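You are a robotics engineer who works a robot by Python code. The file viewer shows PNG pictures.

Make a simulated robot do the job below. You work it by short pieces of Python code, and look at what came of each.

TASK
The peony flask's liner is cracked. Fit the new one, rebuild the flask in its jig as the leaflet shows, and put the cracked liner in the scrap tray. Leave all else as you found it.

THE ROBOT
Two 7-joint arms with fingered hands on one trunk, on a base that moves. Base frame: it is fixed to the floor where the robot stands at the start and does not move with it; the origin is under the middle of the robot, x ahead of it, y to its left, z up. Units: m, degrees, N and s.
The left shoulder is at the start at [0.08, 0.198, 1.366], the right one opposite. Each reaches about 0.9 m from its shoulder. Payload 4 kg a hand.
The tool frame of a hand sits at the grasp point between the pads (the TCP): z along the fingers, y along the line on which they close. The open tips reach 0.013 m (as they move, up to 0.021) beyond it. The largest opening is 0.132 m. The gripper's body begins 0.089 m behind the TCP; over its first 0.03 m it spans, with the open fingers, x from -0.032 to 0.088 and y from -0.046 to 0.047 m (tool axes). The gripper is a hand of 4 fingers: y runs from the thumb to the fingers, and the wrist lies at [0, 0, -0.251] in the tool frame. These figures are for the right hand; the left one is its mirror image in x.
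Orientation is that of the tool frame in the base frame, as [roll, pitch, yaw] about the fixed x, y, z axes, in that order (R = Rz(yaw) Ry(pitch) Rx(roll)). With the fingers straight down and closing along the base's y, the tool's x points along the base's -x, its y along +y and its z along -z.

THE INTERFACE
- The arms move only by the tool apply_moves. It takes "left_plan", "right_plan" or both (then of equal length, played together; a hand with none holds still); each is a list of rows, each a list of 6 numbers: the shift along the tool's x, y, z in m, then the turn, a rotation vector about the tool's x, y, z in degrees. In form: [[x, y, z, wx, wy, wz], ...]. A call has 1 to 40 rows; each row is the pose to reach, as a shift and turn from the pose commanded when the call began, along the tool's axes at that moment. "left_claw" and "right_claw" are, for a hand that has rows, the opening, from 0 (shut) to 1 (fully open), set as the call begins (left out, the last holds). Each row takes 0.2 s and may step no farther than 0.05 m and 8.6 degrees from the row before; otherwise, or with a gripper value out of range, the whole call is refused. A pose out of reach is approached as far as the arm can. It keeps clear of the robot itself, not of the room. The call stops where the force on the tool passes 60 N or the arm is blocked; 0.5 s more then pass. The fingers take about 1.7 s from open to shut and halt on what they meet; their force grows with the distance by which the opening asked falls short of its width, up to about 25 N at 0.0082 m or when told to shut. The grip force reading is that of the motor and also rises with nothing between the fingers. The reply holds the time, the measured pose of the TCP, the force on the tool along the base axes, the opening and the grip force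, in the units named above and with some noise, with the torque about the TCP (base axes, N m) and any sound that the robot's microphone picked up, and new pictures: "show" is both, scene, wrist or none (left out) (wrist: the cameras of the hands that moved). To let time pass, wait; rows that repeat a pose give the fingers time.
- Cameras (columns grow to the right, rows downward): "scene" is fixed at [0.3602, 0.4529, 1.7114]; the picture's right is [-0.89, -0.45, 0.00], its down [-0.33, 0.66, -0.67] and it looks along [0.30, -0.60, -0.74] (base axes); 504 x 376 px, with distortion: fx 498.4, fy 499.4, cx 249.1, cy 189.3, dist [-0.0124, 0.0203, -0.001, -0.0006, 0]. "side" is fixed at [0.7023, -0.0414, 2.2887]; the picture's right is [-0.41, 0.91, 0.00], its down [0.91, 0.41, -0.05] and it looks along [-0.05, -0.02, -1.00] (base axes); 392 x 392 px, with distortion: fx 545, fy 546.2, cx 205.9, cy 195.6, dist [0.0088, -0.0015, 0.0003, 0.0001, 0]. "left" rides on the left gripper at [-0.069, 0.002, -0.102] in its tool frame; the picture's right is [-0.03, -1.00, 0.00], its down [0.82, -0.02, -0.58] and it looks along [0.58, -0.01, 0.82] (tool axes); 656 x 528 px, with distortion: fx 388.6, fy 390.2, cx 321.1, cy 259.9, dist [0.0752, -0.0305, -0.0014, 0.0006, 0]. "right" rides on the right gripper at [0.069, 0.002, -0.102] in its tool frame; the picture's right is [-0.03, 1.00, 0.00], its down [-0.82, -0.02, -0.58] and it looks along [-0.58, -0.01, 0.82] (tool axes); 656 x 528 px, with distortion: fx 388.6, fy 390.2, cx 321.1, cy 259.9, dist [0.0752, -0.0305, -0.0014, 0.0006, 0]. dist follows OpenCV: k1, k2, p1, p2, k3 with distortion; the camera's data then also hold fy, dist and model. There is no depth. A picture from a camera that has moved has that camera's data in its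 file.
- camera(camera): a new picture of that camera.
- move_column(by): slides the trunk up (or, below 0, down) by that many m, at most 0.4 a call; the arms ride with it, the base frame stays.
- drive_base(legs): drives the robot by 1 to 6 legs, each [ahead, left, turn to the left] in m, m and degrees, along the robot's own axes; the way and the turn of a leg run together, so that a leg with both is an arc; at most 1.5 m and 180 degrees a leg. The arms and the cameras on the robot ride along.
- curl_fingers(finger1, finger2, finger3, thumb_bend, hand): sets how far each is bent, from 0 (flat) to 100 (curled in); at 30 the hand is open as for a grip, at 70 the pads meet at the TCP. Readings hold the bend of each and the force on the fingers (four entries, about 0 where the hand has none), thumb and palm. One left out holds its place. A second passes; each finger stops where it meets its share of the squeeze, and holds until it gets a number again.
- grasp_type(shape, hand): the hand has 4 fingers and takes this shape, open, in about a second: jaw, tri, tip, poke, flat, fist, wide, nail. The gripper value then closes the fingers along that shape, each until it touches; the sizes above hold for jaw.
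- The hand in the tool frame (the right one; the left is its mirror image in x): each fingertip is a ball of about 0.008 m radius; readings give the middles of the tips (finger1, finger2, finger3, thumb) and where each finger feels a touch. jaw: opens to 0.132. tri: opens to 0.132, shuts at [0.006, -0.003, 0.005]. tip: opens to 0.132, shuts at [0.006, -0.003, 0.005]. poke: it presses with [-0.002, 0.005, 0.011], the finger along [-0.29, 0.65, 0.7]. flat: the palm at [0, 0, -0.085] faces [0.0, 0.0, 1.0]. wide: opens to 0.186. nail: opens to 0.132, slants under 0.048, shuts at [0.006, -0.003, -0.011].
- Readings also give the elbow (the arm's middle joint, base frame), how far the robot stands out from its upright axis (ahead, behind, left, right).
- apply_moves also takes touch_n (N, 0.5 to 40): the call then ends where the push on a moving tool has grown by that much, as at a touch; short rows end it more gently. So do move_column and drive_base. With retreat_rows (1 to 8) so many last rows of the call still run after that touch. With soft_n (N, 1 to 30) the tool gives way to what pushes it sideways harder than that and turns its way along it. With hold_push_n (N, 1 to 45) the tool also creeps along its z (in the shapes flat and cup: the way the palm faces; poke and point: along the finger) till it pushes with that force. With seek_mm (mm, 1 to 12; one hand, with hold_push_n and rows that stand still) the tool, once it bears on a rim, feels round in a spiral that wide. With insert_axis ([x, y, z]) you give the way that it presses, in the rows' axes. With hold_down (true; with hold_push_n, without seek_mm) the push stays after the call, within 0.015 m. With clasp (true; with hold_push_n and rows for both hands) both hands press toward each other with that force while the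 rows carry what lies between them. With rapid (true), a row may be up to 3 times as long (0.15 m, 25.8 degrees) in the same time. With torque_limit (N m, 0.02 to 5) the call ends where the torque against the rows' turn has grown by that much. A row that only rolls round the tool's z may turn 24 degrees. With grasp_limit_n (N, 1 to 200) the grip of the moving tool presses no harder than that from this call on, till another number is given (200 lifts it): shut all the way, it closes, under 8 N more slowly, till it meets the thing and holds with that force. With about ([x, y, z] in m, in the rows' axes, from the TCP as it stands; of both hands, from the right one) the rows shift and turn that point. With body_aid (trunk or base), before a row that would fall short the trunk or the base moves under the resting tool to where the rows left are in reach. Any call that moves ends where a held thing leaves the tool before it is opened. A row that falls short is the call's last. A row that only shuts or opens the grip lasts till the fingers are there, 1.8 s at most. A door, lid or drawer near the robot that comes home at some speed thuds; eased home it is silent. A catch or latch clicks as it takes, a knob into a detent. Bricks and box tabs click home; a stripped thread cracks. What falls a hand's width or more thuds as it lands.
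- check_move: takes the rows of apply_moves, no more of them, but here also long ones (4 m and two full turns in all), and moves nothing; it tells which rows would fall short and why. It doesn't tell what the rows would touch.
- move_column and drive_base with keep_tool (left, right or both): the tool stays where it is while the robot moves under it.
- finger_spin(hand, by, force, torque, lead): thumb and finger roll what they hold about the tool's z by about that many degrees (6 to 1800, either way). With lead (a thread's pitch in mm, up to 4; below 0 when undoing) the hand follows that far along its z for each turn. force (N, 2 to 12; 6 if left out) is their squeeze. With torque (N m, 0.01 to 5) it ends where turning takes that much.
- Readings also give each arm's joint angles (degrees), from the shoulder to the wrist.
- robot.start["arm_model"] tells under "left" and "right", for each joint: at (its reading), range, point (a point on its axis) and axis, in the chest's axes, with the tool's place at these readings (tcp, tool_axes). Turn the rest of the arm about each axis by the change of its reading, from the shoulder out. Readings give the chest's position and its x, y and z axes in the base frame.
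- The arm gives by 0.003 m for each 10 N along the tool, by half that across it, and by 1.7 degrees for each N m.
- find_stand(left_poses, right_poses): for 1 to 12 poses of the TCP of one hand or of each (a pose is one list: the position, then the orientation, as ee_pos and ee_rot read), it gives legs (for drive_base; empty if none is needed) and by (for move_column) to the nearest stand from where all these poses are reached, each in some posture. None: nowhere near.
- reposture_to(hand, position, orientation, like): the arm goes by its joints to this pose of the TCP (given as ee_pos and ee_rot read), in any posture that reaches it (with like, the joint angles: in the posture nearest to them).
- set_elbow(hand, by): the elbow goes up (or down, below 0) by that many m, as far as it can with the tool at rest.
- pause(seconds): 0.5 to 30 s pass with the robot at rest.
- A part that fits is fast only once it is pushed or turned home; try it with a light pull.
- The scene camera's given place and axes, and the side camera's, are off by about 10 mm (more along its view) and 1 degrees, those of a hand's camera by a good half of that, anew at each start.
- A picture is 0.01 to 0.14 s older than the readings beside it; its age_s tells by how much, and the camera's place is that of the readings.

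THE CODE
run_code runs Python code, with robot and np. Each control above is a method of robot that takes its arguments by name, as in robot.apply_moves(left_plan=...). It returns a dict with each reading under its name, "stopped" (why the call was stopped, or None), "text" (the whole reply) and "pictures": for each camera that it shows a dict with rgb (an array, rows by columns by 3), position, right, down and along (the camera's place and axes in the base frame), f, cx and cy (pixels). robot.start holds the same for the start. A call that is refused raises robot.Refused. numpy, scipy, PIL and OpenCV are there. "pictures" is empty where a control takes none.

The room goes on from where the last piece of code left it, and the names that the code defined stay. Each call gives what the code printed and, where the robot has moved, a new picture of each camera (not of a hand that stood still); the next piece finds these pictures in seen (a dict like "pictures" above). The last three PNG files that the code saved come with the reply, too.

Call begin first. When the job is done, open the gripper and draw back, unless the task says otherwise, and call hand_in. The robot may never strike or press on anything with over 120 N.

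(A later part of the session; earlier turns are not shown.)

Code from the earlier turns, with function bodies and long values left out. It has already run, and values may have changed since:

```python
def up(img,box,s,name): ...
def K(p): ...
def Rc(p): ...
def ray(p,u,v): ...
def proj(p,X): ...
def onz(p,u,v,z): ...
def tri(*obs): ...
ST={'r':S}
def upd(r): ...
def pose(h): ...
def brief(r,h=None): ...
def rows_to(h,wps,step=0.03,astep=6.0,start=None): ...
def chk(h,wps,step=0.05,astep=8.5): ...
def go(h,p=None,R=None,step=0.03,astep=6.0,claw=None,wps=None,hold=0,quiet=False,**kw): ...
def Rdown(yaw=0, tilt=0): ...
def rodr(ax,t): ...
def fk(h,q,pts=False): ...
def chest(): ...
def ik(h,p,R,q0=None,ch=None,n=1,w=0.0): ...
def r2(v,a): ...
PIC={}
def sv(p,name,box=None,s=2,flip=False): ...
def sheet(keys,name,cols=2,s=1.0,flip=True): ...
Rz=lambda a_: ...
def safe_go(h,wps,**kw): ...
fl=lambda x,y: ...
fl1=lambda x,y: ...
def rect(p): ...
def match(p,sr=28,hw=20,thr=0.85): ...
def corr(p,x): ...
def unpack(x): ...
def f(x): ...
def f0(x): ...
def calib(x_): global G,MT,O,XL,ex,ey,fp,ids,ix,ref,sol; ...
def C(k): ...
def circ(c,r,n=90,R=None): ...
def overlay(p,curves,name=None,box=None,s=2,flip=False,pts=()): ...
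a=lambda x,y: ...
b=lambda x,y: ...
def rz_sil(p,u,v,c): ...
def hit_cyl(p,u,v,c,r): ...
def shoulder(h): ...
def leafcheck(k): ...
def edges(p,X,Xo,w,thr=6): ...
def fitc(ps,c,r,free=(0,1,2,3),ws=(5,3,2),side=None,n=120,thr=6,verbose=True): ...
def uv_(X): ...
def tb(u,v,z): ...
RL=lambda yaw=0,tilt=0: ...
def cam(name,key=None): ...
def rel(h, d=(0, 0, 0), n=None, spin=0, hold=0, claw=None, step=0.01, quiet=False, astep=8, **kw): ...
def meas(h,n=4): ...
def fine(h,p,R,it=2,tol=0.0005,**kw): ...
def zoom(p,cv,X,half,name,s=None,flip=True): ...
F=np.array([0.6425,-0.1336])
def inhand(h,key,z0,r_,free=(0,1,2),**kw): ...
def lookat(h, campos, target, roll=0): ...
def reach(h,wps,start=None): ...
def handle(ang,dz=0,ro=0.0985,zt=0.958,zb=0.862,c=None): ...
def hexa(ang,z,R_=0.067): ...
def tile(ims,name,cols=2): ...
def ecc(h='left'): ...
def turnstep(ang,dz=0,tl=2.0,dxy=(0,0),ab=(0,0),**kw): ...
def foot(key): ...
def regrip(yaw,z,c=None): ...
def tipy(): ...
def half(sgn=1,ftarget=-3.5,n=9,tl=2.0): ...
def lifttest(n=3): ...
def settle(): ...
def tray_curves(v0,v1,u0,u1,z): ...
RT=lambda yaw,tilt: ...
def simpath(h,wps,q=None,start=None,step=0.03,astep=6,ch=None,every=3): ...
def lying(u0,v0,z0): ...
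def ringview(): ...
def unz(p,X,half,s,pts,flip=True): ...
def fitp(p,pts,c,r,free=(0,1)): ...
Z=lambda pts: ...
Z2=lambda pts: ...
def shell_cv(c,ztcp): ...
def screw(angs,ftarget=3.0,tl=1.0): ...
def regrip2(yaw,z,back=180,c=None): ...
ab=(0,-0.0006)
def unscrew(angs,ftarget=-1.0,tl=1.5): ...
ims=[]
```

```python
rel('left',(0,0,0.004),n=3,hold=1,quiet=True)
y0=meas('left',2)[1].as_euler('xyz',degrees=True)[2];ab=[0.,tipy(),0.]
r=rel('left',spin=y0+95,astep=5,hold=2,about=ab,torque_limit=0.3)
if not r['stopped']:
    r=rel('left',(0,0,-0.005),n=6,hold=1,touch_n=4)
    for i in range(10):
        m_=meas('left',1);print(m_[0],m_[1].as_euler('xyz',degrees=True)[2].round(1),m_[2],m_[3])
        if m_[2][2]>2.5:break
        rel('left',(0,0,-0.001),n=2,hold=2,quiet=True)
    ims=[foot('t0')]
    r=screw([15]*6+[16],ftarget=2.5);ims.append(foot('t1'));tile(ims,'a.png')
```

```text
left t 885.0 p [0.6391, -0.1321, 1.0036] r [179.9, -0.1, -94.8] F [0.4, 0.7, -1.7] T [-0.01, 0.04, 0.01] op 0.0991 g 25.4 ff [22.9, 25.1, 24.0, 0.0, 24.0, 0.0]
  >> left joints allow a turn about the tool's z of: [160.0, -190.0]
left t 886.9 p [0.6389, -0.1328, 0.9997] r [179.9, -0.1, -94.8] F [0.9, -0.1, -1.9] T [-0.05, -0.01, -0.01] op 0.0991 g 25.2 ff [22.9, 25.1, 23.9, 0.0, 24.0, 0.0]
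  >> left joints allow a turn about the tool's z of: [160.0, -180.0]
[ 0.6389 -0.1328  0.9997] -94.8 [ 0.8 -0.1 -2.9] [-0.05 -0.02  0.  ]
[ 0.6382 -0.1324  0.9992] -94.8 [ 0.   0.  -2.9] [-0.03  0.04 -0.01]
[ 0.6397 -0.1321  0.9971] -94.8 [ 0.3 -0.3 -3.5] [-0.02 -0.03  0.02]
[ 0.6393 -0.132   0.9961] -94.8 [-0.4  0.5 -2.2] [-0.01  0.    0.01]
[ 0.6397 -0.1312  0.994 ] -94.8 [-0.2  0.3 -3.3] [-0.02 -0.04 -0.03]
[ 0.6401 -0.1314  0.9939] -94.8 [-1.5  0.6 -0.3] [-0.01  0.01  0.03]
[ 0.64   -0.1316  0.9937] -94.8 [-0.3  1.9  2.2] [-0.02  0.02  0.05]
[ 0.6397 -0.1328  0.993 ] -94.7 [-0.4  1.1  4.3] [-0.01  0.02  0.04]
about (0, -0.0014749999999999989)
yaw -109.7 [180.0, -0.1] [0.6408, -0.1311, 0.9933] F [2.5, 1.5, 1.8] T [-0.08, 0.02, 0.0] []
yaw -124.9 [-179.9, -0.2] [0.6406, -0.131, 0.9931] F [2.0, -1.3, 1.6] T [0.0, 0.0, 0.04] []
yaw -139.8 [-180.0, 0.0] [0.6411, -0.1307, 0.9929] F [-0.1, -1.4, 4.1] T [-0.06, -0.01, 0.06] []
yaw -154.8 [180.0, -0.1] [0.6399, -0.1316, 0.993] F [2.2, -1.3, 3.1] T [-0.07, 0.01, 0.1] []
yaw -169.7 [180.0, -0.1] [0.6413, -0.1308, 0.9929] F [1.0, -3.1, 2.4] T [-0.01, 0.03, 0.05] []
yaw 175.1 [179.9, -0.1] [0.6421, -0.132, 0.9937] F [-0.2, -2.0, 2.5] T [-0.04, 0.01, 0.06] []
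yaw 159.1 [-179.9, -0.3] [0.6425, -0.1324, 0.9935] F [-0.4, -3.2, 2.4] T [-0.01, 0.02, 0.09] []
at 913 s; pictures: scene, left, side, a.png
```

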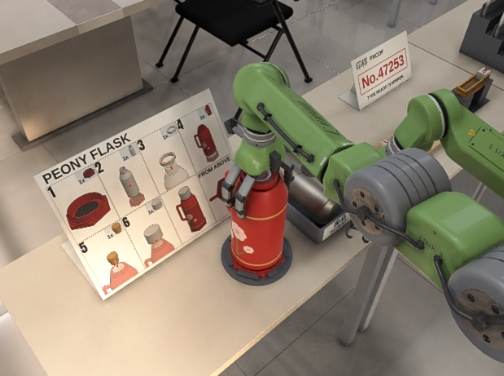

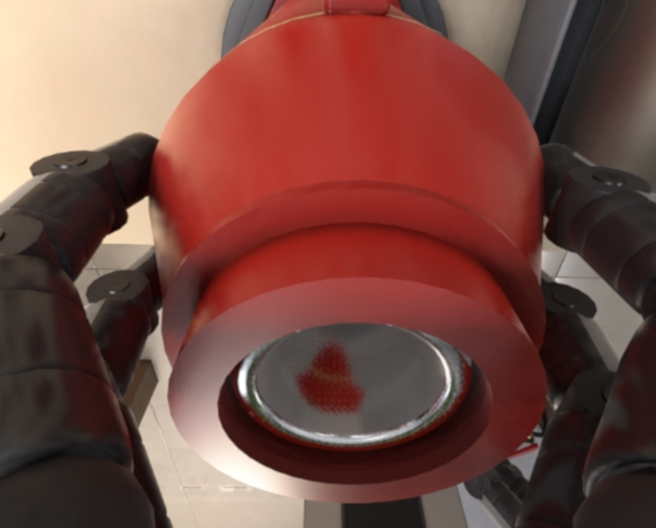

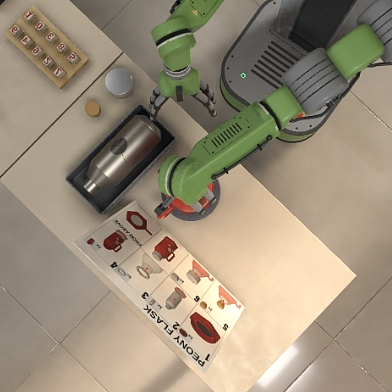

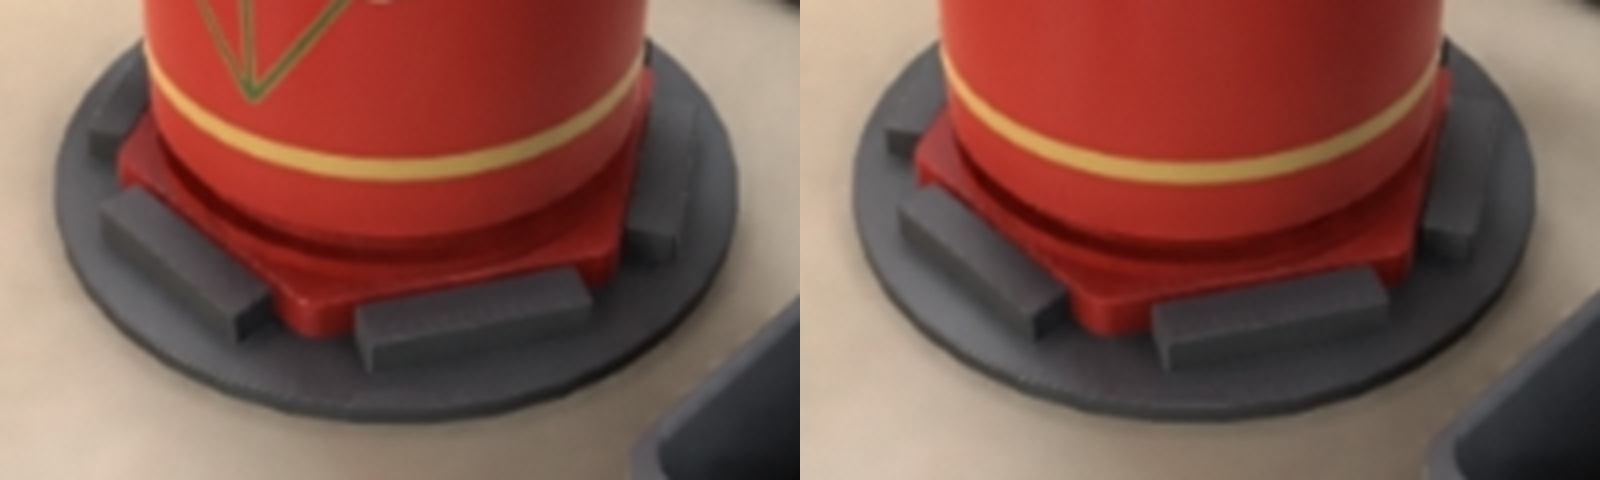

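```python
ims=[]
for z in (0.9925,0.9905,0.9885):
    if not regrip2(-21,z): break
    r=screw([30]*6 if z>0.989 else [30,30,30,30,20,20,20],ftarget=1.0);ims.append(foot('t1'))
    if r['stopped'] or abs(r['left_wrist_torque'][2])>0.25:break
tile(ims,'a.png')
```

```text
left t 924.5 p [0.6423, -0.1326, 0.9928] r [-180.0, -0.3, -20.7] F [-0.1, -0.2, -0.2] T [-0.01, -0.01, -0.02] op 0.1308 g 0.1 ff [0.0, 0.0, 0.0, 0.0, 0.0, 0.1]
  >> left joints allow a turn about the tool's z of: [240.0, -110.0]
left t 926.9 p [0.6421, -0.1329, 0.9929] r [-180.0, -0.2, -20.8] F [0.3, -0.9, 0.0] T [0.02, 0.08, 0.0] op 0.1002 g 24.9 ff [22.6, 22.0, 22.4, 0.0, 21.0, 0.0]
  >> left joints allow a turn about the tool's z of: [240.0, -110.0]
[[-0.0184, 0.0587, 0.0055], [0.0178, 0.0581, 0.0061], [0.0181, -0.0562, 0.0055], [-0.0192, -0.0572, 0.0054]]
about (0, 0.0008500000000000001)
yaw -50.8 [-179.9, 0.0] [0.6425, -0.1347, 0.9918] F [1.9, -0.8, 1.7] T [-0.01, 0.01, -0.02] []
yaw -81.0 [180.0, 0.1] [0.6411, -0.1336, 0.9924] F [-0.3, -0.8, 2.5] T [0.0, 0.0, 0.03] []
yaw -110.6 [-180.0, -0.2] [0.641, -0.134, 0.9922] F [-1.1, -2.0, 0.1] T [0.02, 0.07, 0.04] []
yaw -140.7 [-179.9, 0.0] [0.6413, -0.134, 0.9912] F [-1.4, -1.4, 0.3] T [-0.05, 0.06, 0.03] []
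yaw -171.1 [-180.0, 0.1] [0.6408, -0.1355, 0.9906] F [-1.2, -0.2, 1.3] T [-0.02, 0.01, 0.05] []
yaw 159.0 [180.0, 0.0] [0.6404, -0.135, 0.9916] F [-2.3, 0.2, 1.1] T [-0.06, 0.04, 0.04] []
left t 949.5 p [0.6414, -0.1323, 0.9904] r [-179.9, 0.3, -21.0] F [-0.3, 0.7, 0.1] T [0.02, -0.01, -0.01] op 0.1322 g 0.0 ff [0.0, 0.0, 0.0, 0.0, 0.1, 0.0]
  >> left joints allow a turn about the tool's z of: [240.0, -110.0]
left t 951.7 p [0.6411, -0.1326, 0.9903] r [-179.9, 0.4, -21.1] F [-1.0, -2.2, 0.1] T [0.01, 0.05, -0.01] op 0.101 g 25.1 ff [22.6, 21.6, 21.5, 0.0, 20.9, 0.0]
  >> left joints allow a turn about the tool's z of: [240.0, -110.0]
[[-0.0183, 0.0596, 0.0056], [0.0183, 0.0591, 0.0056], [0.0177, -0.0574, 0.0065], [-0.0192, -0.0578, 0.0061]]
about (0, 0.0008750000000000008)
yaw -50.8 [-179.9, 0.3] [0.6419, -0.1325, 0.9909] F [-1.9, -1.7, 1.3] T [0.04, 0.02, 0.04] []
yaw -81.1 [-179.9, 0.0] [0.6423, -0.1326, 0.9908] F [-1.8, -0.3, 0.5] T [0.07, -0.01, 0.02] []
yaw -110.9 [180.0, 0.1] [0.6408, -0.1347, 0.9893] F [-1.1, 0.5, 0.7] T [0.0, -0.19, 0.02] []
yaw -140.8 [-180.0, 0.1] [0.6409, -0.135, 0.9891] F [-2.1, -0.7, 0.7] T [0.0, -0.01, 0.04] []
yaw -170.8 [-180.0, 0.0] [0.6407, -0.1351, 0.9906] F [0.1, 1.4, 0.0] T [-0.03, -0.02, 0.08] []
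yaw 159.1 [-179.8, -0.1] [0.6407, -0.1342, 0.9894] F [-1.5, -0.8, 0.4] T [-0.05, -0.04, 0.06] []
left t 975.6 p [0.6402, -0.1337, 0.9877] r [179.6, -0.2, -21.0] F [-0.2, -1.2, -0.7] T [-0.01, 0.02, -0.01] op 0.132 g 0.1 ff [0.0, 0.0, 0.0, 0.0, 0.0, 0.0]
  >> left joints allow a turn about the tool's z of: [240.0, -110.0]
left t 977.7 p [0.6402, -0.1339, 0.9876] r [179.6, -0.2, -21.1] F [0.4, -1.8, 0.3] T [0.08, 0.02, -0.07] op 0.1007 g 24.9 ff [22.6, 21.9, 21.1, 0.1, 22.3, 0.1]
  >> left joints allow a turn about the tool's z of: [240.0, -110.0]
[[-0.0179, 0.0576, 0.005], [0.0184, 0.0579, 0.006], [0.0181, -0.0581, 0.006], [-0.0197, -0.0583, 0.0051]]
about (0, -0.00022500000000000124)
yaw -50.6 [179.8, 0.0] [0.6406, -0.1342, 0.9863] F [-2.0, 0.7, -0.3] T [0.0, 0.1, -0.02] []
yaw -80.6 [179.9, 0.1] [0.6404, -0.1341, 0.986] F [-2.5, 0.0, 0.0] T [-0.05, 0.25, 0.0] []
yaw -110.9 [179.9, 0.2] [0.6401, -0.1354, 0.9867] F [-1.3, -0.8, 2.0] T [0.04, 0.18, 0.04] []
yaw -140.9 [179.9, -0.1] [0.6402, -0.1353, 0.9865] F [-2.2, -0.1, -0.5] T [0.12, 0.12, 0.03] []
yaw -160.7 [179.8, 0.0] [0.6405, -0.1351, 0.9863] F [-2.5, 1.2, 1.5] T [0.08, 0.07, 0.05] []
yaw 179.1 [179.9, 0.2] [0.6387, -0.1335, 0.986] F [0.4, 1.9, -0.5] T [0.23, 0.02, 0.06] []
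yaw 158.8 [179.8, 0.1] [0.6408, -0.1335, 0.9858] F [-1.5, 0.5, 1.7] T [0.07, 0.04, 0.03] []
at 994 s; pictures: scene, right, left, side, a.png
```

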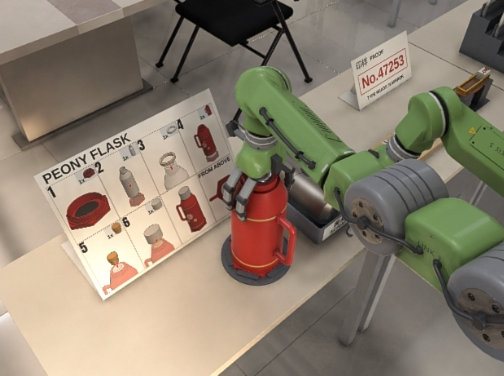

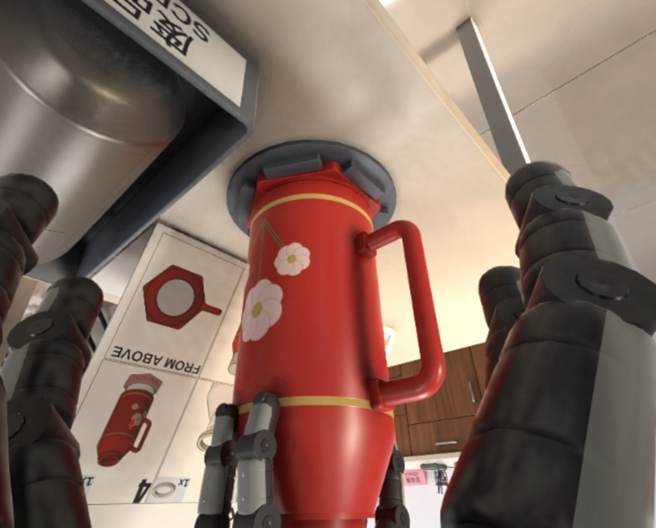

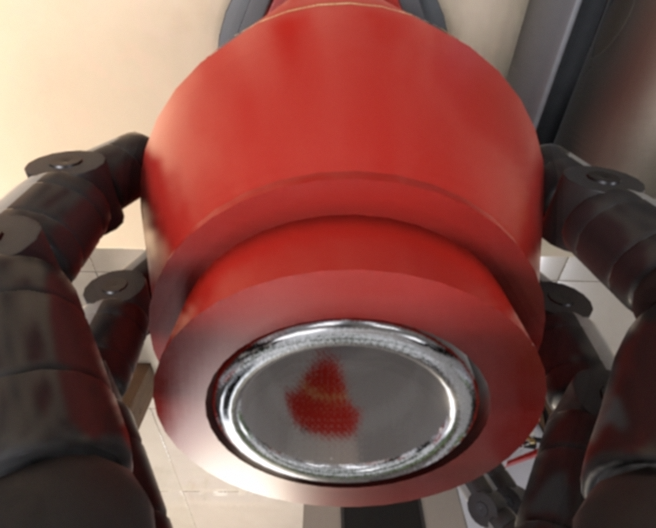

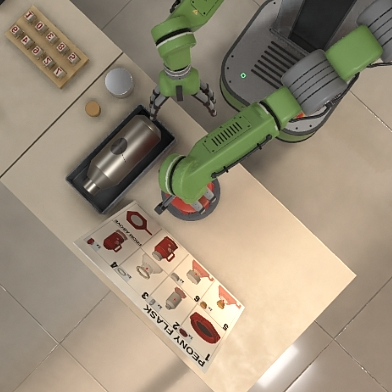

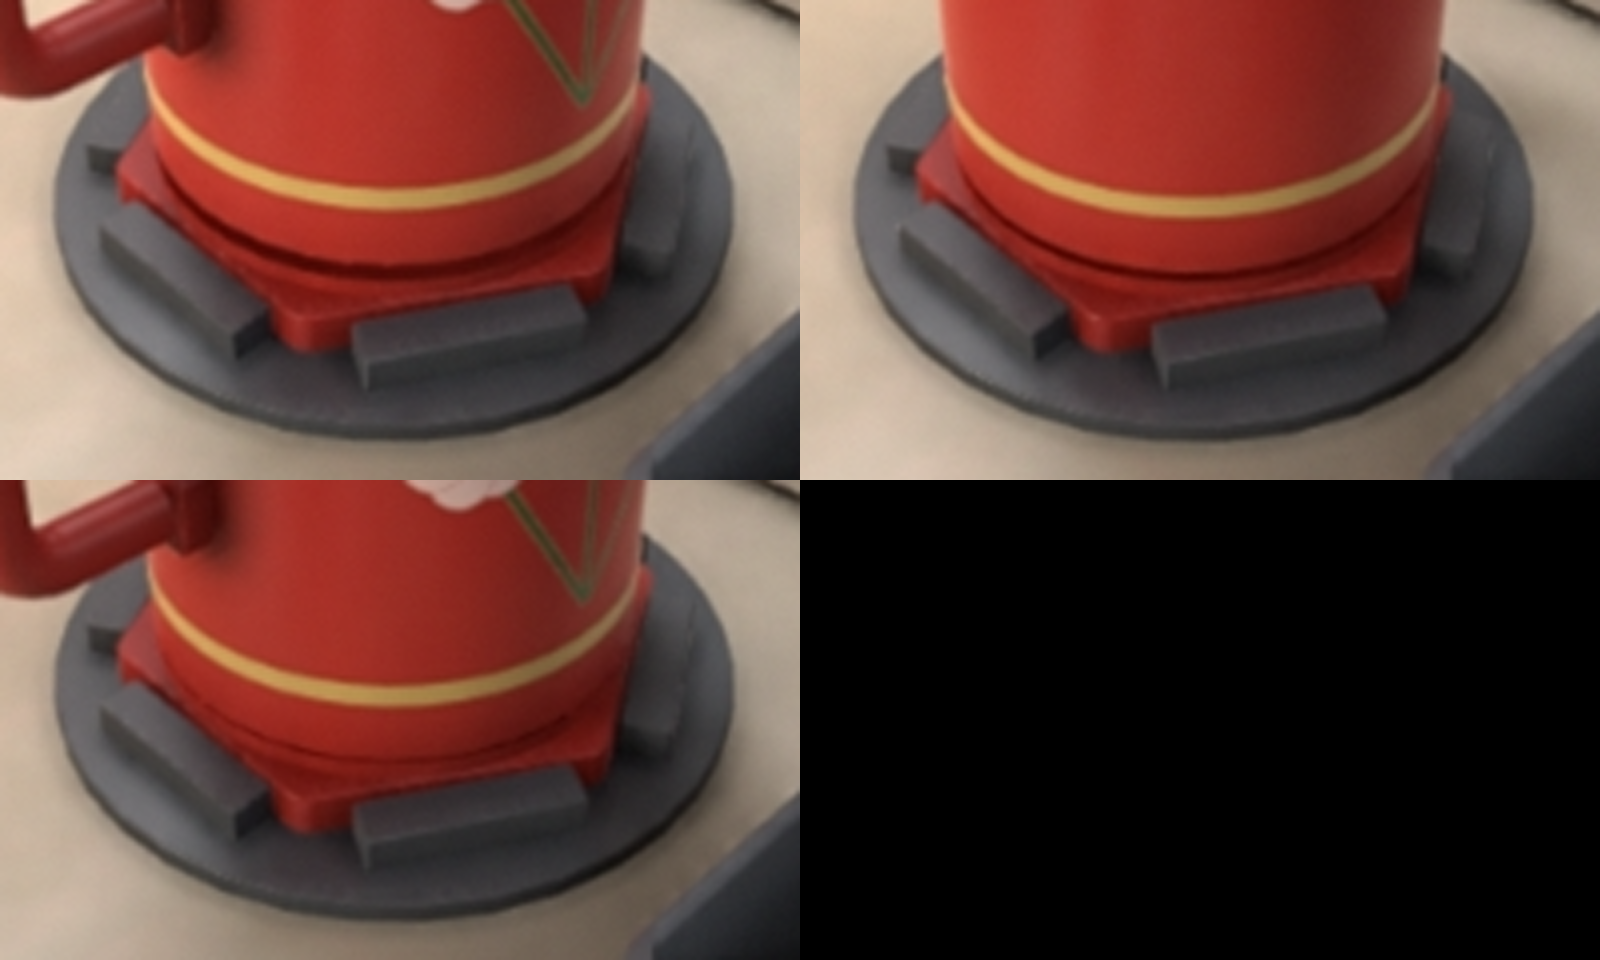

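```python
if regrip2(-21,0.9865):
    ab=(0,tipy());r=ST['r']
    for i in range(16):
        r=screw([8],ftarget=1.5) if i==0 else turnstep(-8,dz=float(np.clip((r['left_contact_force'][2]-1.5)*0.0002,-.001,.001))-0.0001,ab=ab,tl=0.8)
        if r['stopped'] or r['left_wrist_torque'][2]>0.2:break
    for i in range(14):
        r=turnstep(-2.5,dz=-0.00003,ab=ab,tl=0.45)
        if r['stopped'] or r['left_wrist_torque'][2]>0.9:break
tile([foot('t1')],'a.png',1)
```

```text
left t 1003.5 p [0.6405, -0.1337, 0.9874] r [179.7, 0.5, -21.4] F [-0.3, 0.3, -0.1] T [0.01, 0.04, -0.01] op 0.1307 g 0.1 ff [0.0, 0.1, 0.0, 0.0, 0.1, 0.1]
  >> left joints allow a turn about the tool's z of: [240.0, -110.0]
left t 1005.7 p [0.6406, -0.1336, 0.9875] r [179.8, 0.6, -21.4] F [-0.6, -1.5, 0.4] T [0.05, -0.01, 0.01] op 0.1008 g 24.5 ff [23.7, 22.5, 21.8, 0.0, 22.8, 0.0]
  >> left joints allow a turn about the tool's z of: [240.0, -110.0]
[[-0.0177, 0.0579, 0.0055], [0.0185, 0.0577, 0.0064], [0.0177, -0.058, 0.0062], [-0.0189, -0.0581, 0.0056]]
about (0, -0.00012499999999999838)
yaw -28.9 [179.8, 0.4] [0.6402, -0.1336, 0.9874] F [1.0, -1.9, 2.1] T [-0.02, -0.03, 0.02] []
yaw -36.8 [179.7, 0.3] [0.6403, -0.1335, 0.9873] F [0.2, -2.3, 2.4] T [0.06, 0.04, 0.05] []
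yaw -45.0 [179.8, 0.3] [0.6396, -0.1341, 0.9876] F [1.0, -1.3, -0.4] T [0.02, 0.0, 0.04] []
yaw -53.1 [179.8, 0.0] [0.6396, -0.1342, 0.9874] F [2.7, -1.1, 2.9] T [0.1, 0.01, 0.01] []
yaw -61.0 [179.9, 0.1] [0.6395, -0.1341, 0.9873] F [0.8, -1.4, 2.4] T [0.03, 0.01, 0.06] []
yaw -69.0 [179.6, 0.1] [0.6398, -0.134, 0.9873] F [-1.0, -1.5, 0.7] T [0.05, -0.02, 0.06] []
yaw -76.7 [179.7, -0.1] [0.6401, -0.1337, 0.9874] F [-2.1, -1.9, 0.1] T [0.08, 0.05, 0.24] []
yaw -79.2 [179.7, 0.1] [0.6398, -0.1341, 0.9872] F [0.1, -1.2, -0.9] T [0.07, -0.03, 0.38] []
yaw -81.3 [179.7, -0.2] [0.6409, -0.1342, 0.9861] F [1.3, -0.2, 3.0] T [0.07, 0.0, 0.44] []
yaw -83.9 [179.8, 0.0] [0.6407, -0.1339, 0.9862] F [0.7, -1.3, -0.1] T [0.06, -0.04, 0.46] []
yaw -86.3 [180.0, 0.0] [0.6409, -0.1339, 0.9862] F [-0.7, -1.9, -0.3] T [0.07, 0.07, 0.48] []
yaw -88.7 [179.7, -0.1] [0.6411, -0.1338, 0.9862] F [-1.2, -2.2, 0.3] T [0.08, 0.05, 0.6] []
yaw -91.0 [179.7, 0.0] [0.6412, -0.1338, 0.9862] F [-1.1, -2.7, -0.4] T [0.03, 0.02, 0.64] []
yaw -93.3 [179.8, -0.2] [0.6413, -0.1339, 0.9862] F [-2.2, 0.7, 1.0] T [0.09, 0.03, 0.64] []
yaw -96.0 [179.6, -0.2] [0.6414, -0.1339, 0.9862] F [-2.7, 0.1, -0.3] T [0.07, 0.01, 0.7] []
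yaw -98.0 [179.8, -0.4] [0.641, -0.134, 0.9861] F [-1.6, 0.2, 2.0] T [0.08, 0.01, 0.96] []
at 1032 s; pictures: scene, left, side, a.png
```

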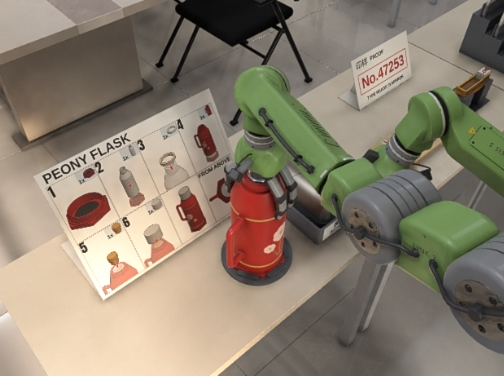

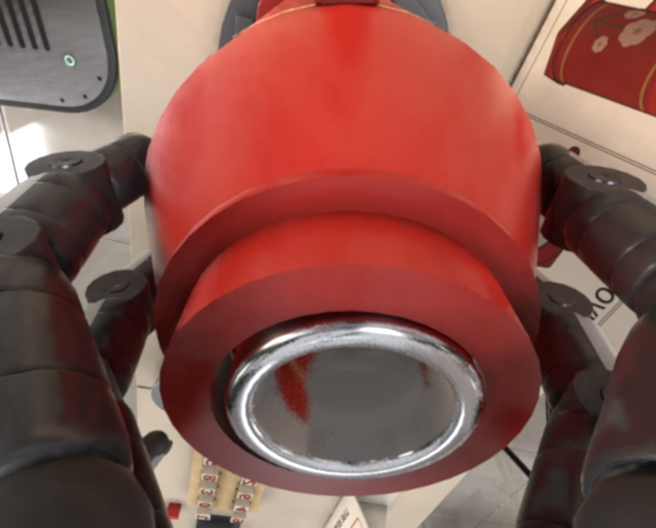

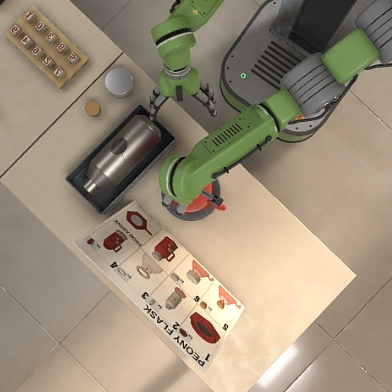

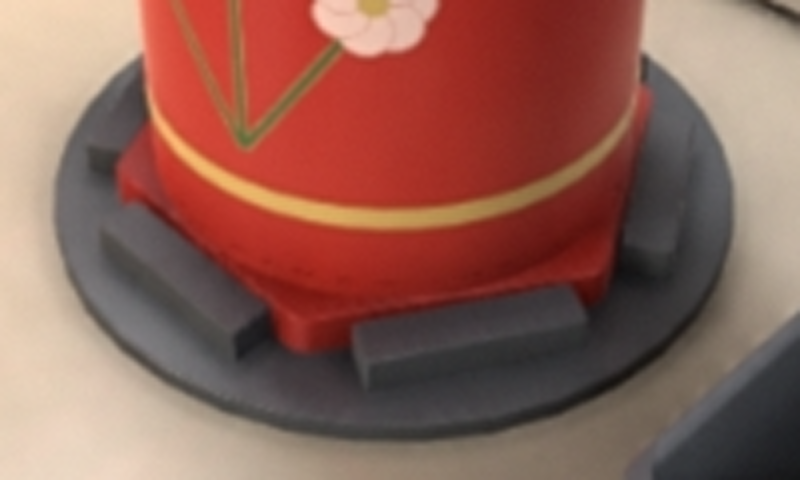

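```python
PIC['tight2']=PIC['t1']
r=unscrew([7,10,30,30,30,30,30])
ok=regrip2(-141,0.9875,back=-210)
if ok: r=unscrew([30]*7);ok=regrip2(-111,0.990,back=-180)
if ok: r=unscrew([30]*6);ok=regrip2(-121,0.992,back=-190)
if ok:
    r=unscrew([30]*5);r=unscrew([15,10,10,10],ftarget=-4.0)
    for i in range(3):
        rel('left',(0,0,0.001),n=2,hold=2,quiet=True);m_=meas('left',2);print(m_[0],m_[2],m_[3])
        if m_[2][2]<-6: break
tile([foot('t1')],'a.png',1)
```

```text
about (0, -0.0003249999999999989)
yaw -93.3 [179.6, 0.0] [0.6412, -0.1339, 0.9861] F [-2.8, 0.2, -0.2] T [-0.01, -0.01, -0.44] []
yaw -83.7 [179.7, -0.1] [0.6411, -0.1341, 0.9863] F [-1.1, 0.8, -1.2] T [0.07, -0.06, -0.55] []
yaw -53.0 [179.6, 0.0] [0.6402, -0.1342, 0.988] F [-0.4, -0.5, -3.3] T [0.01, -0.03, -0.01] []
yaw -22.9 [179.6, 0.3] [0.6403, -0.1343, 0.9882] F [0.3, -1.4, -0.3] T [-0.05, -0.02, -0.04] []
yaw 7.0 [179.6, 0.2] [0.6413, -0.1338, 0.9883] F [-0.9, -1.0, -0.3] T [-0.07, -0.05, -0.05] []
yaw 37.0 [179.7, 0.2] [0.6415, -0.1339, 0.9886] F [0.3, 0.9, 0.5] T [0.01, -0.04, -0.06] []
yaw 67.2 [179.8, 0.2] [0.6413, -0.1336, 0.9881] F [0.4, -0.3, -2.9] T [-0.04, -0.27, -0.03] []
left t 1059.6 p [0.6404, -0.1322, 0.9877] r [-179.9, 0.3, -140.6] F [0.3, 0.6, 0.2] T [0.03, 0.02, 0.0] op 0.1317 g 0.1 ff [0.0, 0.0, 0.0, 0.0, 0.0, 0.0]
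  >> left joints allow a turn about the tool's z of: [120.0, -230.0]
left t 1061.8 p [0.6405, -0.1324, 0.9876] r [-179.8, 0.3, -140.7] F [0.4, -0.1, 0.1] T [0.0, -0.04, -0.08] op 0.1006 g 25.4 ff [22.4, 22.5, 21.2, 0.0, 22.9, 0.1]
  >> left joints allow a turn about the tool's z of: [120.0, -230.0]
[[-0.0182, 0.0573, 0.0048], [0.0184, 0.0569, 0.005], [0.0179, -0.06, 0.0061], [-0.0192, -0.0594, 0.0059]]
about (0, -0.0013000000000000008)
yaw -110.8 [-179.7, 0.3] [0.6382, -0.1333, 0.988] F [-1.4, 1.8, 0.5] T [0.0, -0.04, -0.02] []
yaw -80.8 [-179.9, 0.3] [0.6383, -0.1338, 0.9883] F [-1.8, -0.3, 0.0] T [0.0, 0.01, -0.04] []
yaw -50.8 [-179.9, -0.1] [0.6382, -0.1343, 0.9892] F [-2.1, -0.7, -2.6] T [0.06, 0.02, -0.05] []
yaw -20.7 [-179.9, -0.1] [0.6382, -0.1347, 0.9893] F [-2.7, -0.2, -2.1] T [0.02, 0.05, 0.01] []
yaw 9.3 [-179.9, 0.0] [0.6404, -0.1354, 0.988] F [-2.7, 0.6, -0.3] T [0.04, 0.06, -0.01] []
yaw 39.1 [-179.8, 0.0] [0.6409, -0.1351, 0.9883] F [-1.7, -1.0, -0.6] T [-0.06, -0.01, -0.01] []
yaw 69.0 [-179.9, 0.0] [0.6423, -0.1342, 0.9906] F [0.1, -1.3, -2.5] T [-0.08, -0.07, -0.05] []
left t 1088.4 p [0.6396, -0.1369, 0.9904] r [179.8, -0.3, -110.8] F [-1.2, -0.2, -0.7] T [0.02, 0.01, 0.01] op 0.132 g 0.1 ff [0.0, 0.1, 0.0, 0.0, 0.0, 0.0]
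  >> left joints allow a turn about the tool's z of: [150.0, -200.0]
left t 1090.8 p [0.6393, -0.1372, 0.9904] r [179.9, -0.2, -110.9] F [-0.7, -0.7, 0.3] T [0.0, -0.02, -0.07] op 0.0993 g 25.3 ff [23.4, 22.4, 22.4, 0.0, 21.5, 0.0]
  >> left joints allow a turn about the tool's z of: [150.0, -200.0]
[[-0.0186, 0.059, 0.0048], [0.0176, 0.0568, 0.0043], [0.0179, -0.057, 0.0051], [-0.0189, -0.0576, 0.0055]]
about (0, 0.0002999999999999999)
yaw -80.8 [179.9, 0.1] [0.6397, -0.1371, 0.9908] F [1.8, -0.4, 0.4] T [-0.05, -0.03, -0.05] []
yaw -50.9 [-180.0, 0.0] [0.6405, -0.1354, 0.9918] F [3.1, 0.6, 1.6] T [0.06, -0.11, -0.1] []
yaw -20.9 [179.9, 0.1] [0.6405, -0.1353, 0.9928] F [2.5, 0.3, 1.4] T [0.12, -0.09, -0.08] []
yaw 9.3 [180.0, 0.1] [0.6411, -0.1349, 0.9931] F [2.6, 0.9, 0.1] T [0.12, -0.09, -0.09] []
yaw 39.2 [-180.0, 0.0] [0.6406, -0.1349, 0.9936] F [2.2, 2.1, 0.7] T [-0.01, -0.13, -0.08] []
yaw 68.7 [179.9, -0.1] [0.6396, -0.1347, 0.9934] F [0.4, 1.9, -2.0] T [0.07, -0.1, -0.01] []
left t 1115.3 p [0.6389, -0.1361, 0.9902] r [180.0, -0.1, -121.2] F [-0.4, 0.0, 1.1] T [-0.01, -0.02, -0.02] op 0.1319 g 0.0 ff [0.0, 0.1, 0.0, 0.0, 0.1, 0.1]
  >> left joints allow a turn about the tool's z of: [140.0, -210.0]
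left t 1117.5 p [0.6391, -0.1362, 0.9903] r [180.0, -0.1, -121.2] F [0.1, -0.7, 0.0] T [-0.04, -0.01, 0.02] op 0.1008 g 25.2 ff [23.4, 22.7, 22.8, 0.0, 22.9, 0.0]
  >> left joints allow a turn about the tool's z of: [140.0, -210.0]
[[-0.0179, 0.0577, 0.0053], [0.018, 0.0581, 0.0065], [0.0177, -0.0573, 0.0055], [-0.019, -0.0598, 0.0065]]
about (0, -0.0003249999999999989)
yaw -91.2 [-179.9, 0.0] [0.6403, -0.1346, 0.9926] F [3.4, -1.3, 0.3] T [-0.05, -0.05, -0.02] []
yaw -61.3 [180.0, 0.0] [0.6406, -0.1342, 0.993] F [2.0, -1.6, 0.3] T [-0.04, -0.04, -0.09] []
yaw -31.5 [-179.8, -0.1] [0.6408, -0.134, 0.9926] F [2.8, 0.5, 0.6] T [0.0, -0.1, -0.09] []
yaw -1.3 [-179.7, -0.2] [0.641, -0.1338, 0.9929] F [3.0, 1.2, 0.9] T [0.05, -0.1, 0.0] []
yaw 28.7 [-180.0, -0.3] [0.6418, -0.1337, 0.9925] F [0.7, 0.8, -2.9] T [0.01, -0.14, -0.05] []
about (0, -0.00022499999999999777)
yaw 43.7 [180.0, -0.3] [0.6421, -0.1335, 0.9927] F [0.0, 1.8, -2.3] T [0.03, -0.05, -0.02] []
yaw 53.4 [180.0, -0.4] [0.6412, -0.1348, 0.9944] F [0.4, 0.7, -1.5] T [0.05, -0.08, 0.0] []
yaw 63.5 [-179.9, -0.3] [0.6407, -0.1343, 0.9946] F [0.9, -0.7, -2.8] T [0.06, -0.02, 0.0] []
yaw 73.8 [180.0, -0.3] [0.6411, -0.1341, 0.9951] F [-0.4, 1.5, -1.6] T [0.07, 0.01, -0.01] []
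[ 0.6421 -0.1358  0.9962] [ 0.    0.75 -2.7 ] [ 0.045 -0.005  0.005]
[ 0.6405 -0.1341  0.9981] [ 0.4  0.  -2.9] [ 0.02  -0.015  0.01 ]
[ 0.64   -0.135   0.9971] [ 0.15  0.6  -2.5 ] [ 0.01  -0.025  0.005]
at 1145 s; pictures: scene, left, side, a.png
```

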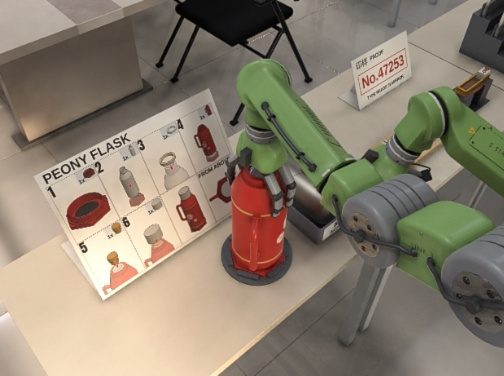

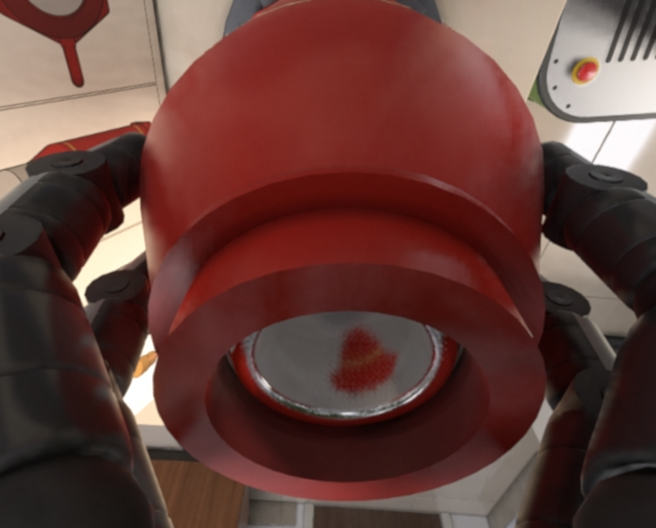

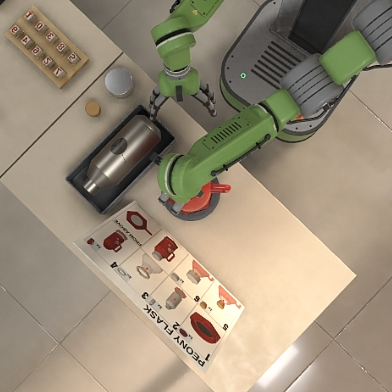

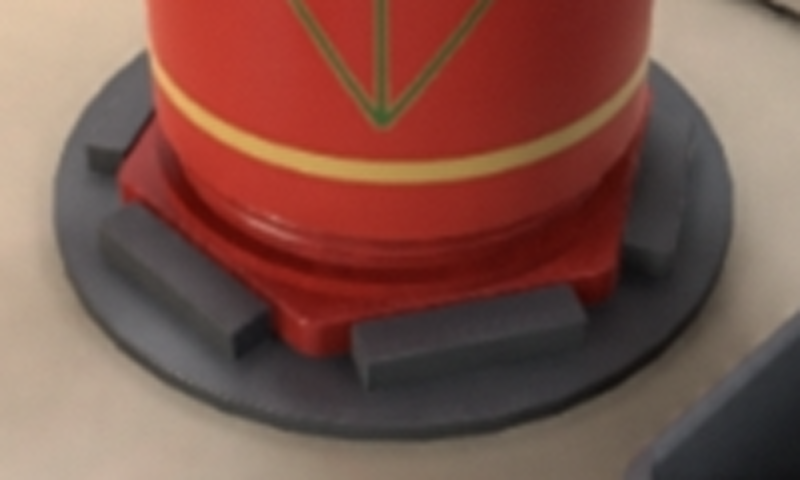

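```python
def stem_az(key,uv):
    p=C(key);X=hit_cyl(p,*uv,F,0.0565)
    b_=fitc([p],[*F,X[2]-0.0165-0.002],.0568,free=(0,1,2),side=(0.25,1),ws=(4,2,2),verbose=False)
    X=hit_cyl(p,*uv,b_[:2],0.0568);return np.degrees(np.arctan2(X[1]-b_[1],X[0]-b_[0]))%360,b_
ft=lambda x,y:(210+(799-x+.5)/4-.5,130+(479-y+.5)/4-.5)
print('orig',stem_az('w0',fl(587,600)))
print('tight2',stem_az('tight2',ft(245,146)))
print('now',stem_az('t1',ft(382,128)))
rel('left',(0,0,0.003),n=3,hold=1,quiet=True)
y0=meas('left',2)[1].as_euler('xyz',degrees=True)[2];print(y0)
```

```text
orig (np.float64(160.58116809755782), array([ 0.6386, -0.1368,  0.8174,  0.0568]))
tight2 (np.float64(173.99919102672717), array([ 0.6381, -0.1359,  0.8171,  0.0568]))
now (np.float64(201.83613601536248), array([ 0.6395, -0.137 ,  0.8284,  0.0568]))
73.69999999999999
at 1147 s; pictures: scene, side
```

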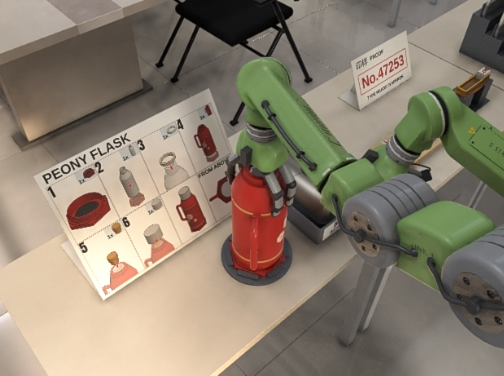

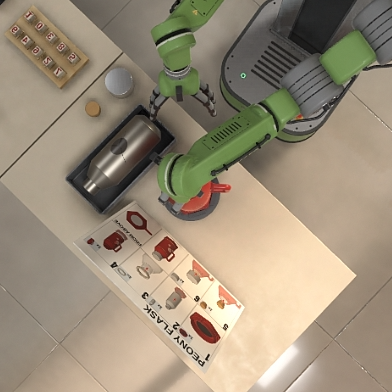

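```python
ab=[0.,tipy(),0.]
r=rel('left',spin=36.5,astep=5,hold=2,about=ab,torque_limit=0.3)
if not r['stopped']:
    r=rel('left',(0,0,-0.005),n=6,hold=1,touch_n=4)
    for i in range(12):
        m_=meas('left',1);print(m_[0],m_[1].as_euler('xyz',degrees=True)[2].round(1),m_[2],m_[3])
        if m_[2][2]>2.5:break
        rel('left',(0,0,-0.001),n=2,hold=2,quiet=True)
    ims=[foot('t0')]
    r=screw([10,10,15,15,20,28,28,28,28,28,28],ftarget=2.5);ims.append(foot('t1'));tile(ims,'a.png')
```

```text
left t 1151.1 p [0.6405, -0.136, 1.0006] r [-179.9, -0.3, 37.2] F [0.1, -0.7, -2.2] T [-0.01, -0.01, -0.02] op 0.1004 g 24.9 ff [24.5, 24.5, 25.1, 0.0, 24.3, 0.0]
  >> left joints allow a turn about the tool's z of: [300.0, -50.0]
left t 1153.0 p [0.6423, -0.1346, 0.997] r [-179.9, -0.3, 37.2] F [0.2, -0.1, -2.6] T [-0.01, 0.0, 0.0] op 0.1002 g 24.7 ff [24.4, 24.5, 25.7, 0.0, 24.3, 0.1]
  >> left joints allow a turn about the tool's z of: [300.0, -50.0]
[ 0.6421 -0.1345  0.997 ] 37.2 [ 0.4  0.  -2.1] [-0.01  0.01 -0.01]
[ 0.6411 -0.1357  0.995 ] 37.2 [ 0.3  0.3 -2.8] [-0.05 -0.04  0.01]
[ 0.6401 -0.135   0.9946] 37.1 [ 1.1 -0.4 -2.5] [-0.02 -0.07 -0.02]
[ 0.6414 -0.1343  0.9947] 37.2 [ 1.1  1.5 -2.2] [-0.01 -0.12 -0.02]
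[ 0.6409 -0.134   0.9946] 37.2 [ 1.4  2.2 -0.6] [-0.06 -0.09  0.  ]
[ 0.6413 -0.1339  0.9943] 37.2 [1.1 2.  1.6] [ 0.   -0.13  0.03]
[ 0.6414 -0.134   0.9943] 37.2 [2.  3.6 3.8] [ 0.05 -0.15  0.  ]
about (0, -0.00032500000000000064)
yaw 27.3 [179.7, 0.1] [0.6416, -0.1339, 0.9941] F [0.9, 1.9, 1.7] T [0.05, -0.08, 0.08] []
yaw 17.4 [179.8, -0.2] [0.6421, -0.1338, 0.9925] F [1.4, 1.6, 2.4] T [-0.06, -0.04, 0.08] []
yaw 2.3 [179.9, 0.1] [0.6421, -0.1343, 0.9923] F [2.4, 1.5, 2.7] T [-0.13, -0.13, 0.1] []
yaw -12.6 [179.9, -0.1] [0.6419, -0.1343, 0.9921] F [1.9, -0.6, 2.4] T [-0.04, -0.04, 0.06] []
yaw -32.6 [179.9, 0.0] [0.6421, -0.1355, 0.9919] F [2.0, -0.2, 2.8] T [-0.1, -0.1, 0.03] []
yaw -60.7 [179.7, -0.1] [0.6417, -0.1356, 0.9916] F [-0.3, -1.7, 3.8] T [-0.1, 0.01, 0.04] []
yaw -88.8 [179.7, -0.1] [0.6409, -0.1332, 0.9913] F [-1.2, -1.7, 2.9] T [-0.09, 0.15, 0.02] []
yaw -116.4 [179.6, -0.1] [0.641, -0.1333, 0.9912] F [-2.8, -1.0, -0.6] T [-0.04, 0.03, -0.02] []
yaw -144.4 [179.6, -0.1] [0.6391, -0.1343, 0.9916] F [0.5, 0.6, 2.9] T [0.06, 0.13, -0.01] []
yaw -172.8 [179.7, -0.3] [0.6393, -0.1342, 0.9913] F [-3.5, 1.6, 3.2] T [0.23, 0.1, 0.08] []
yaw 159.3 [179.8, -0.2] [0.6394, -0.1338, 0.9897] F [-2.2, 3.2, 2.9] T [0.25, 0.03, 0.07] []
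at 1187 s; pictures: scene, left, side, a.png
```

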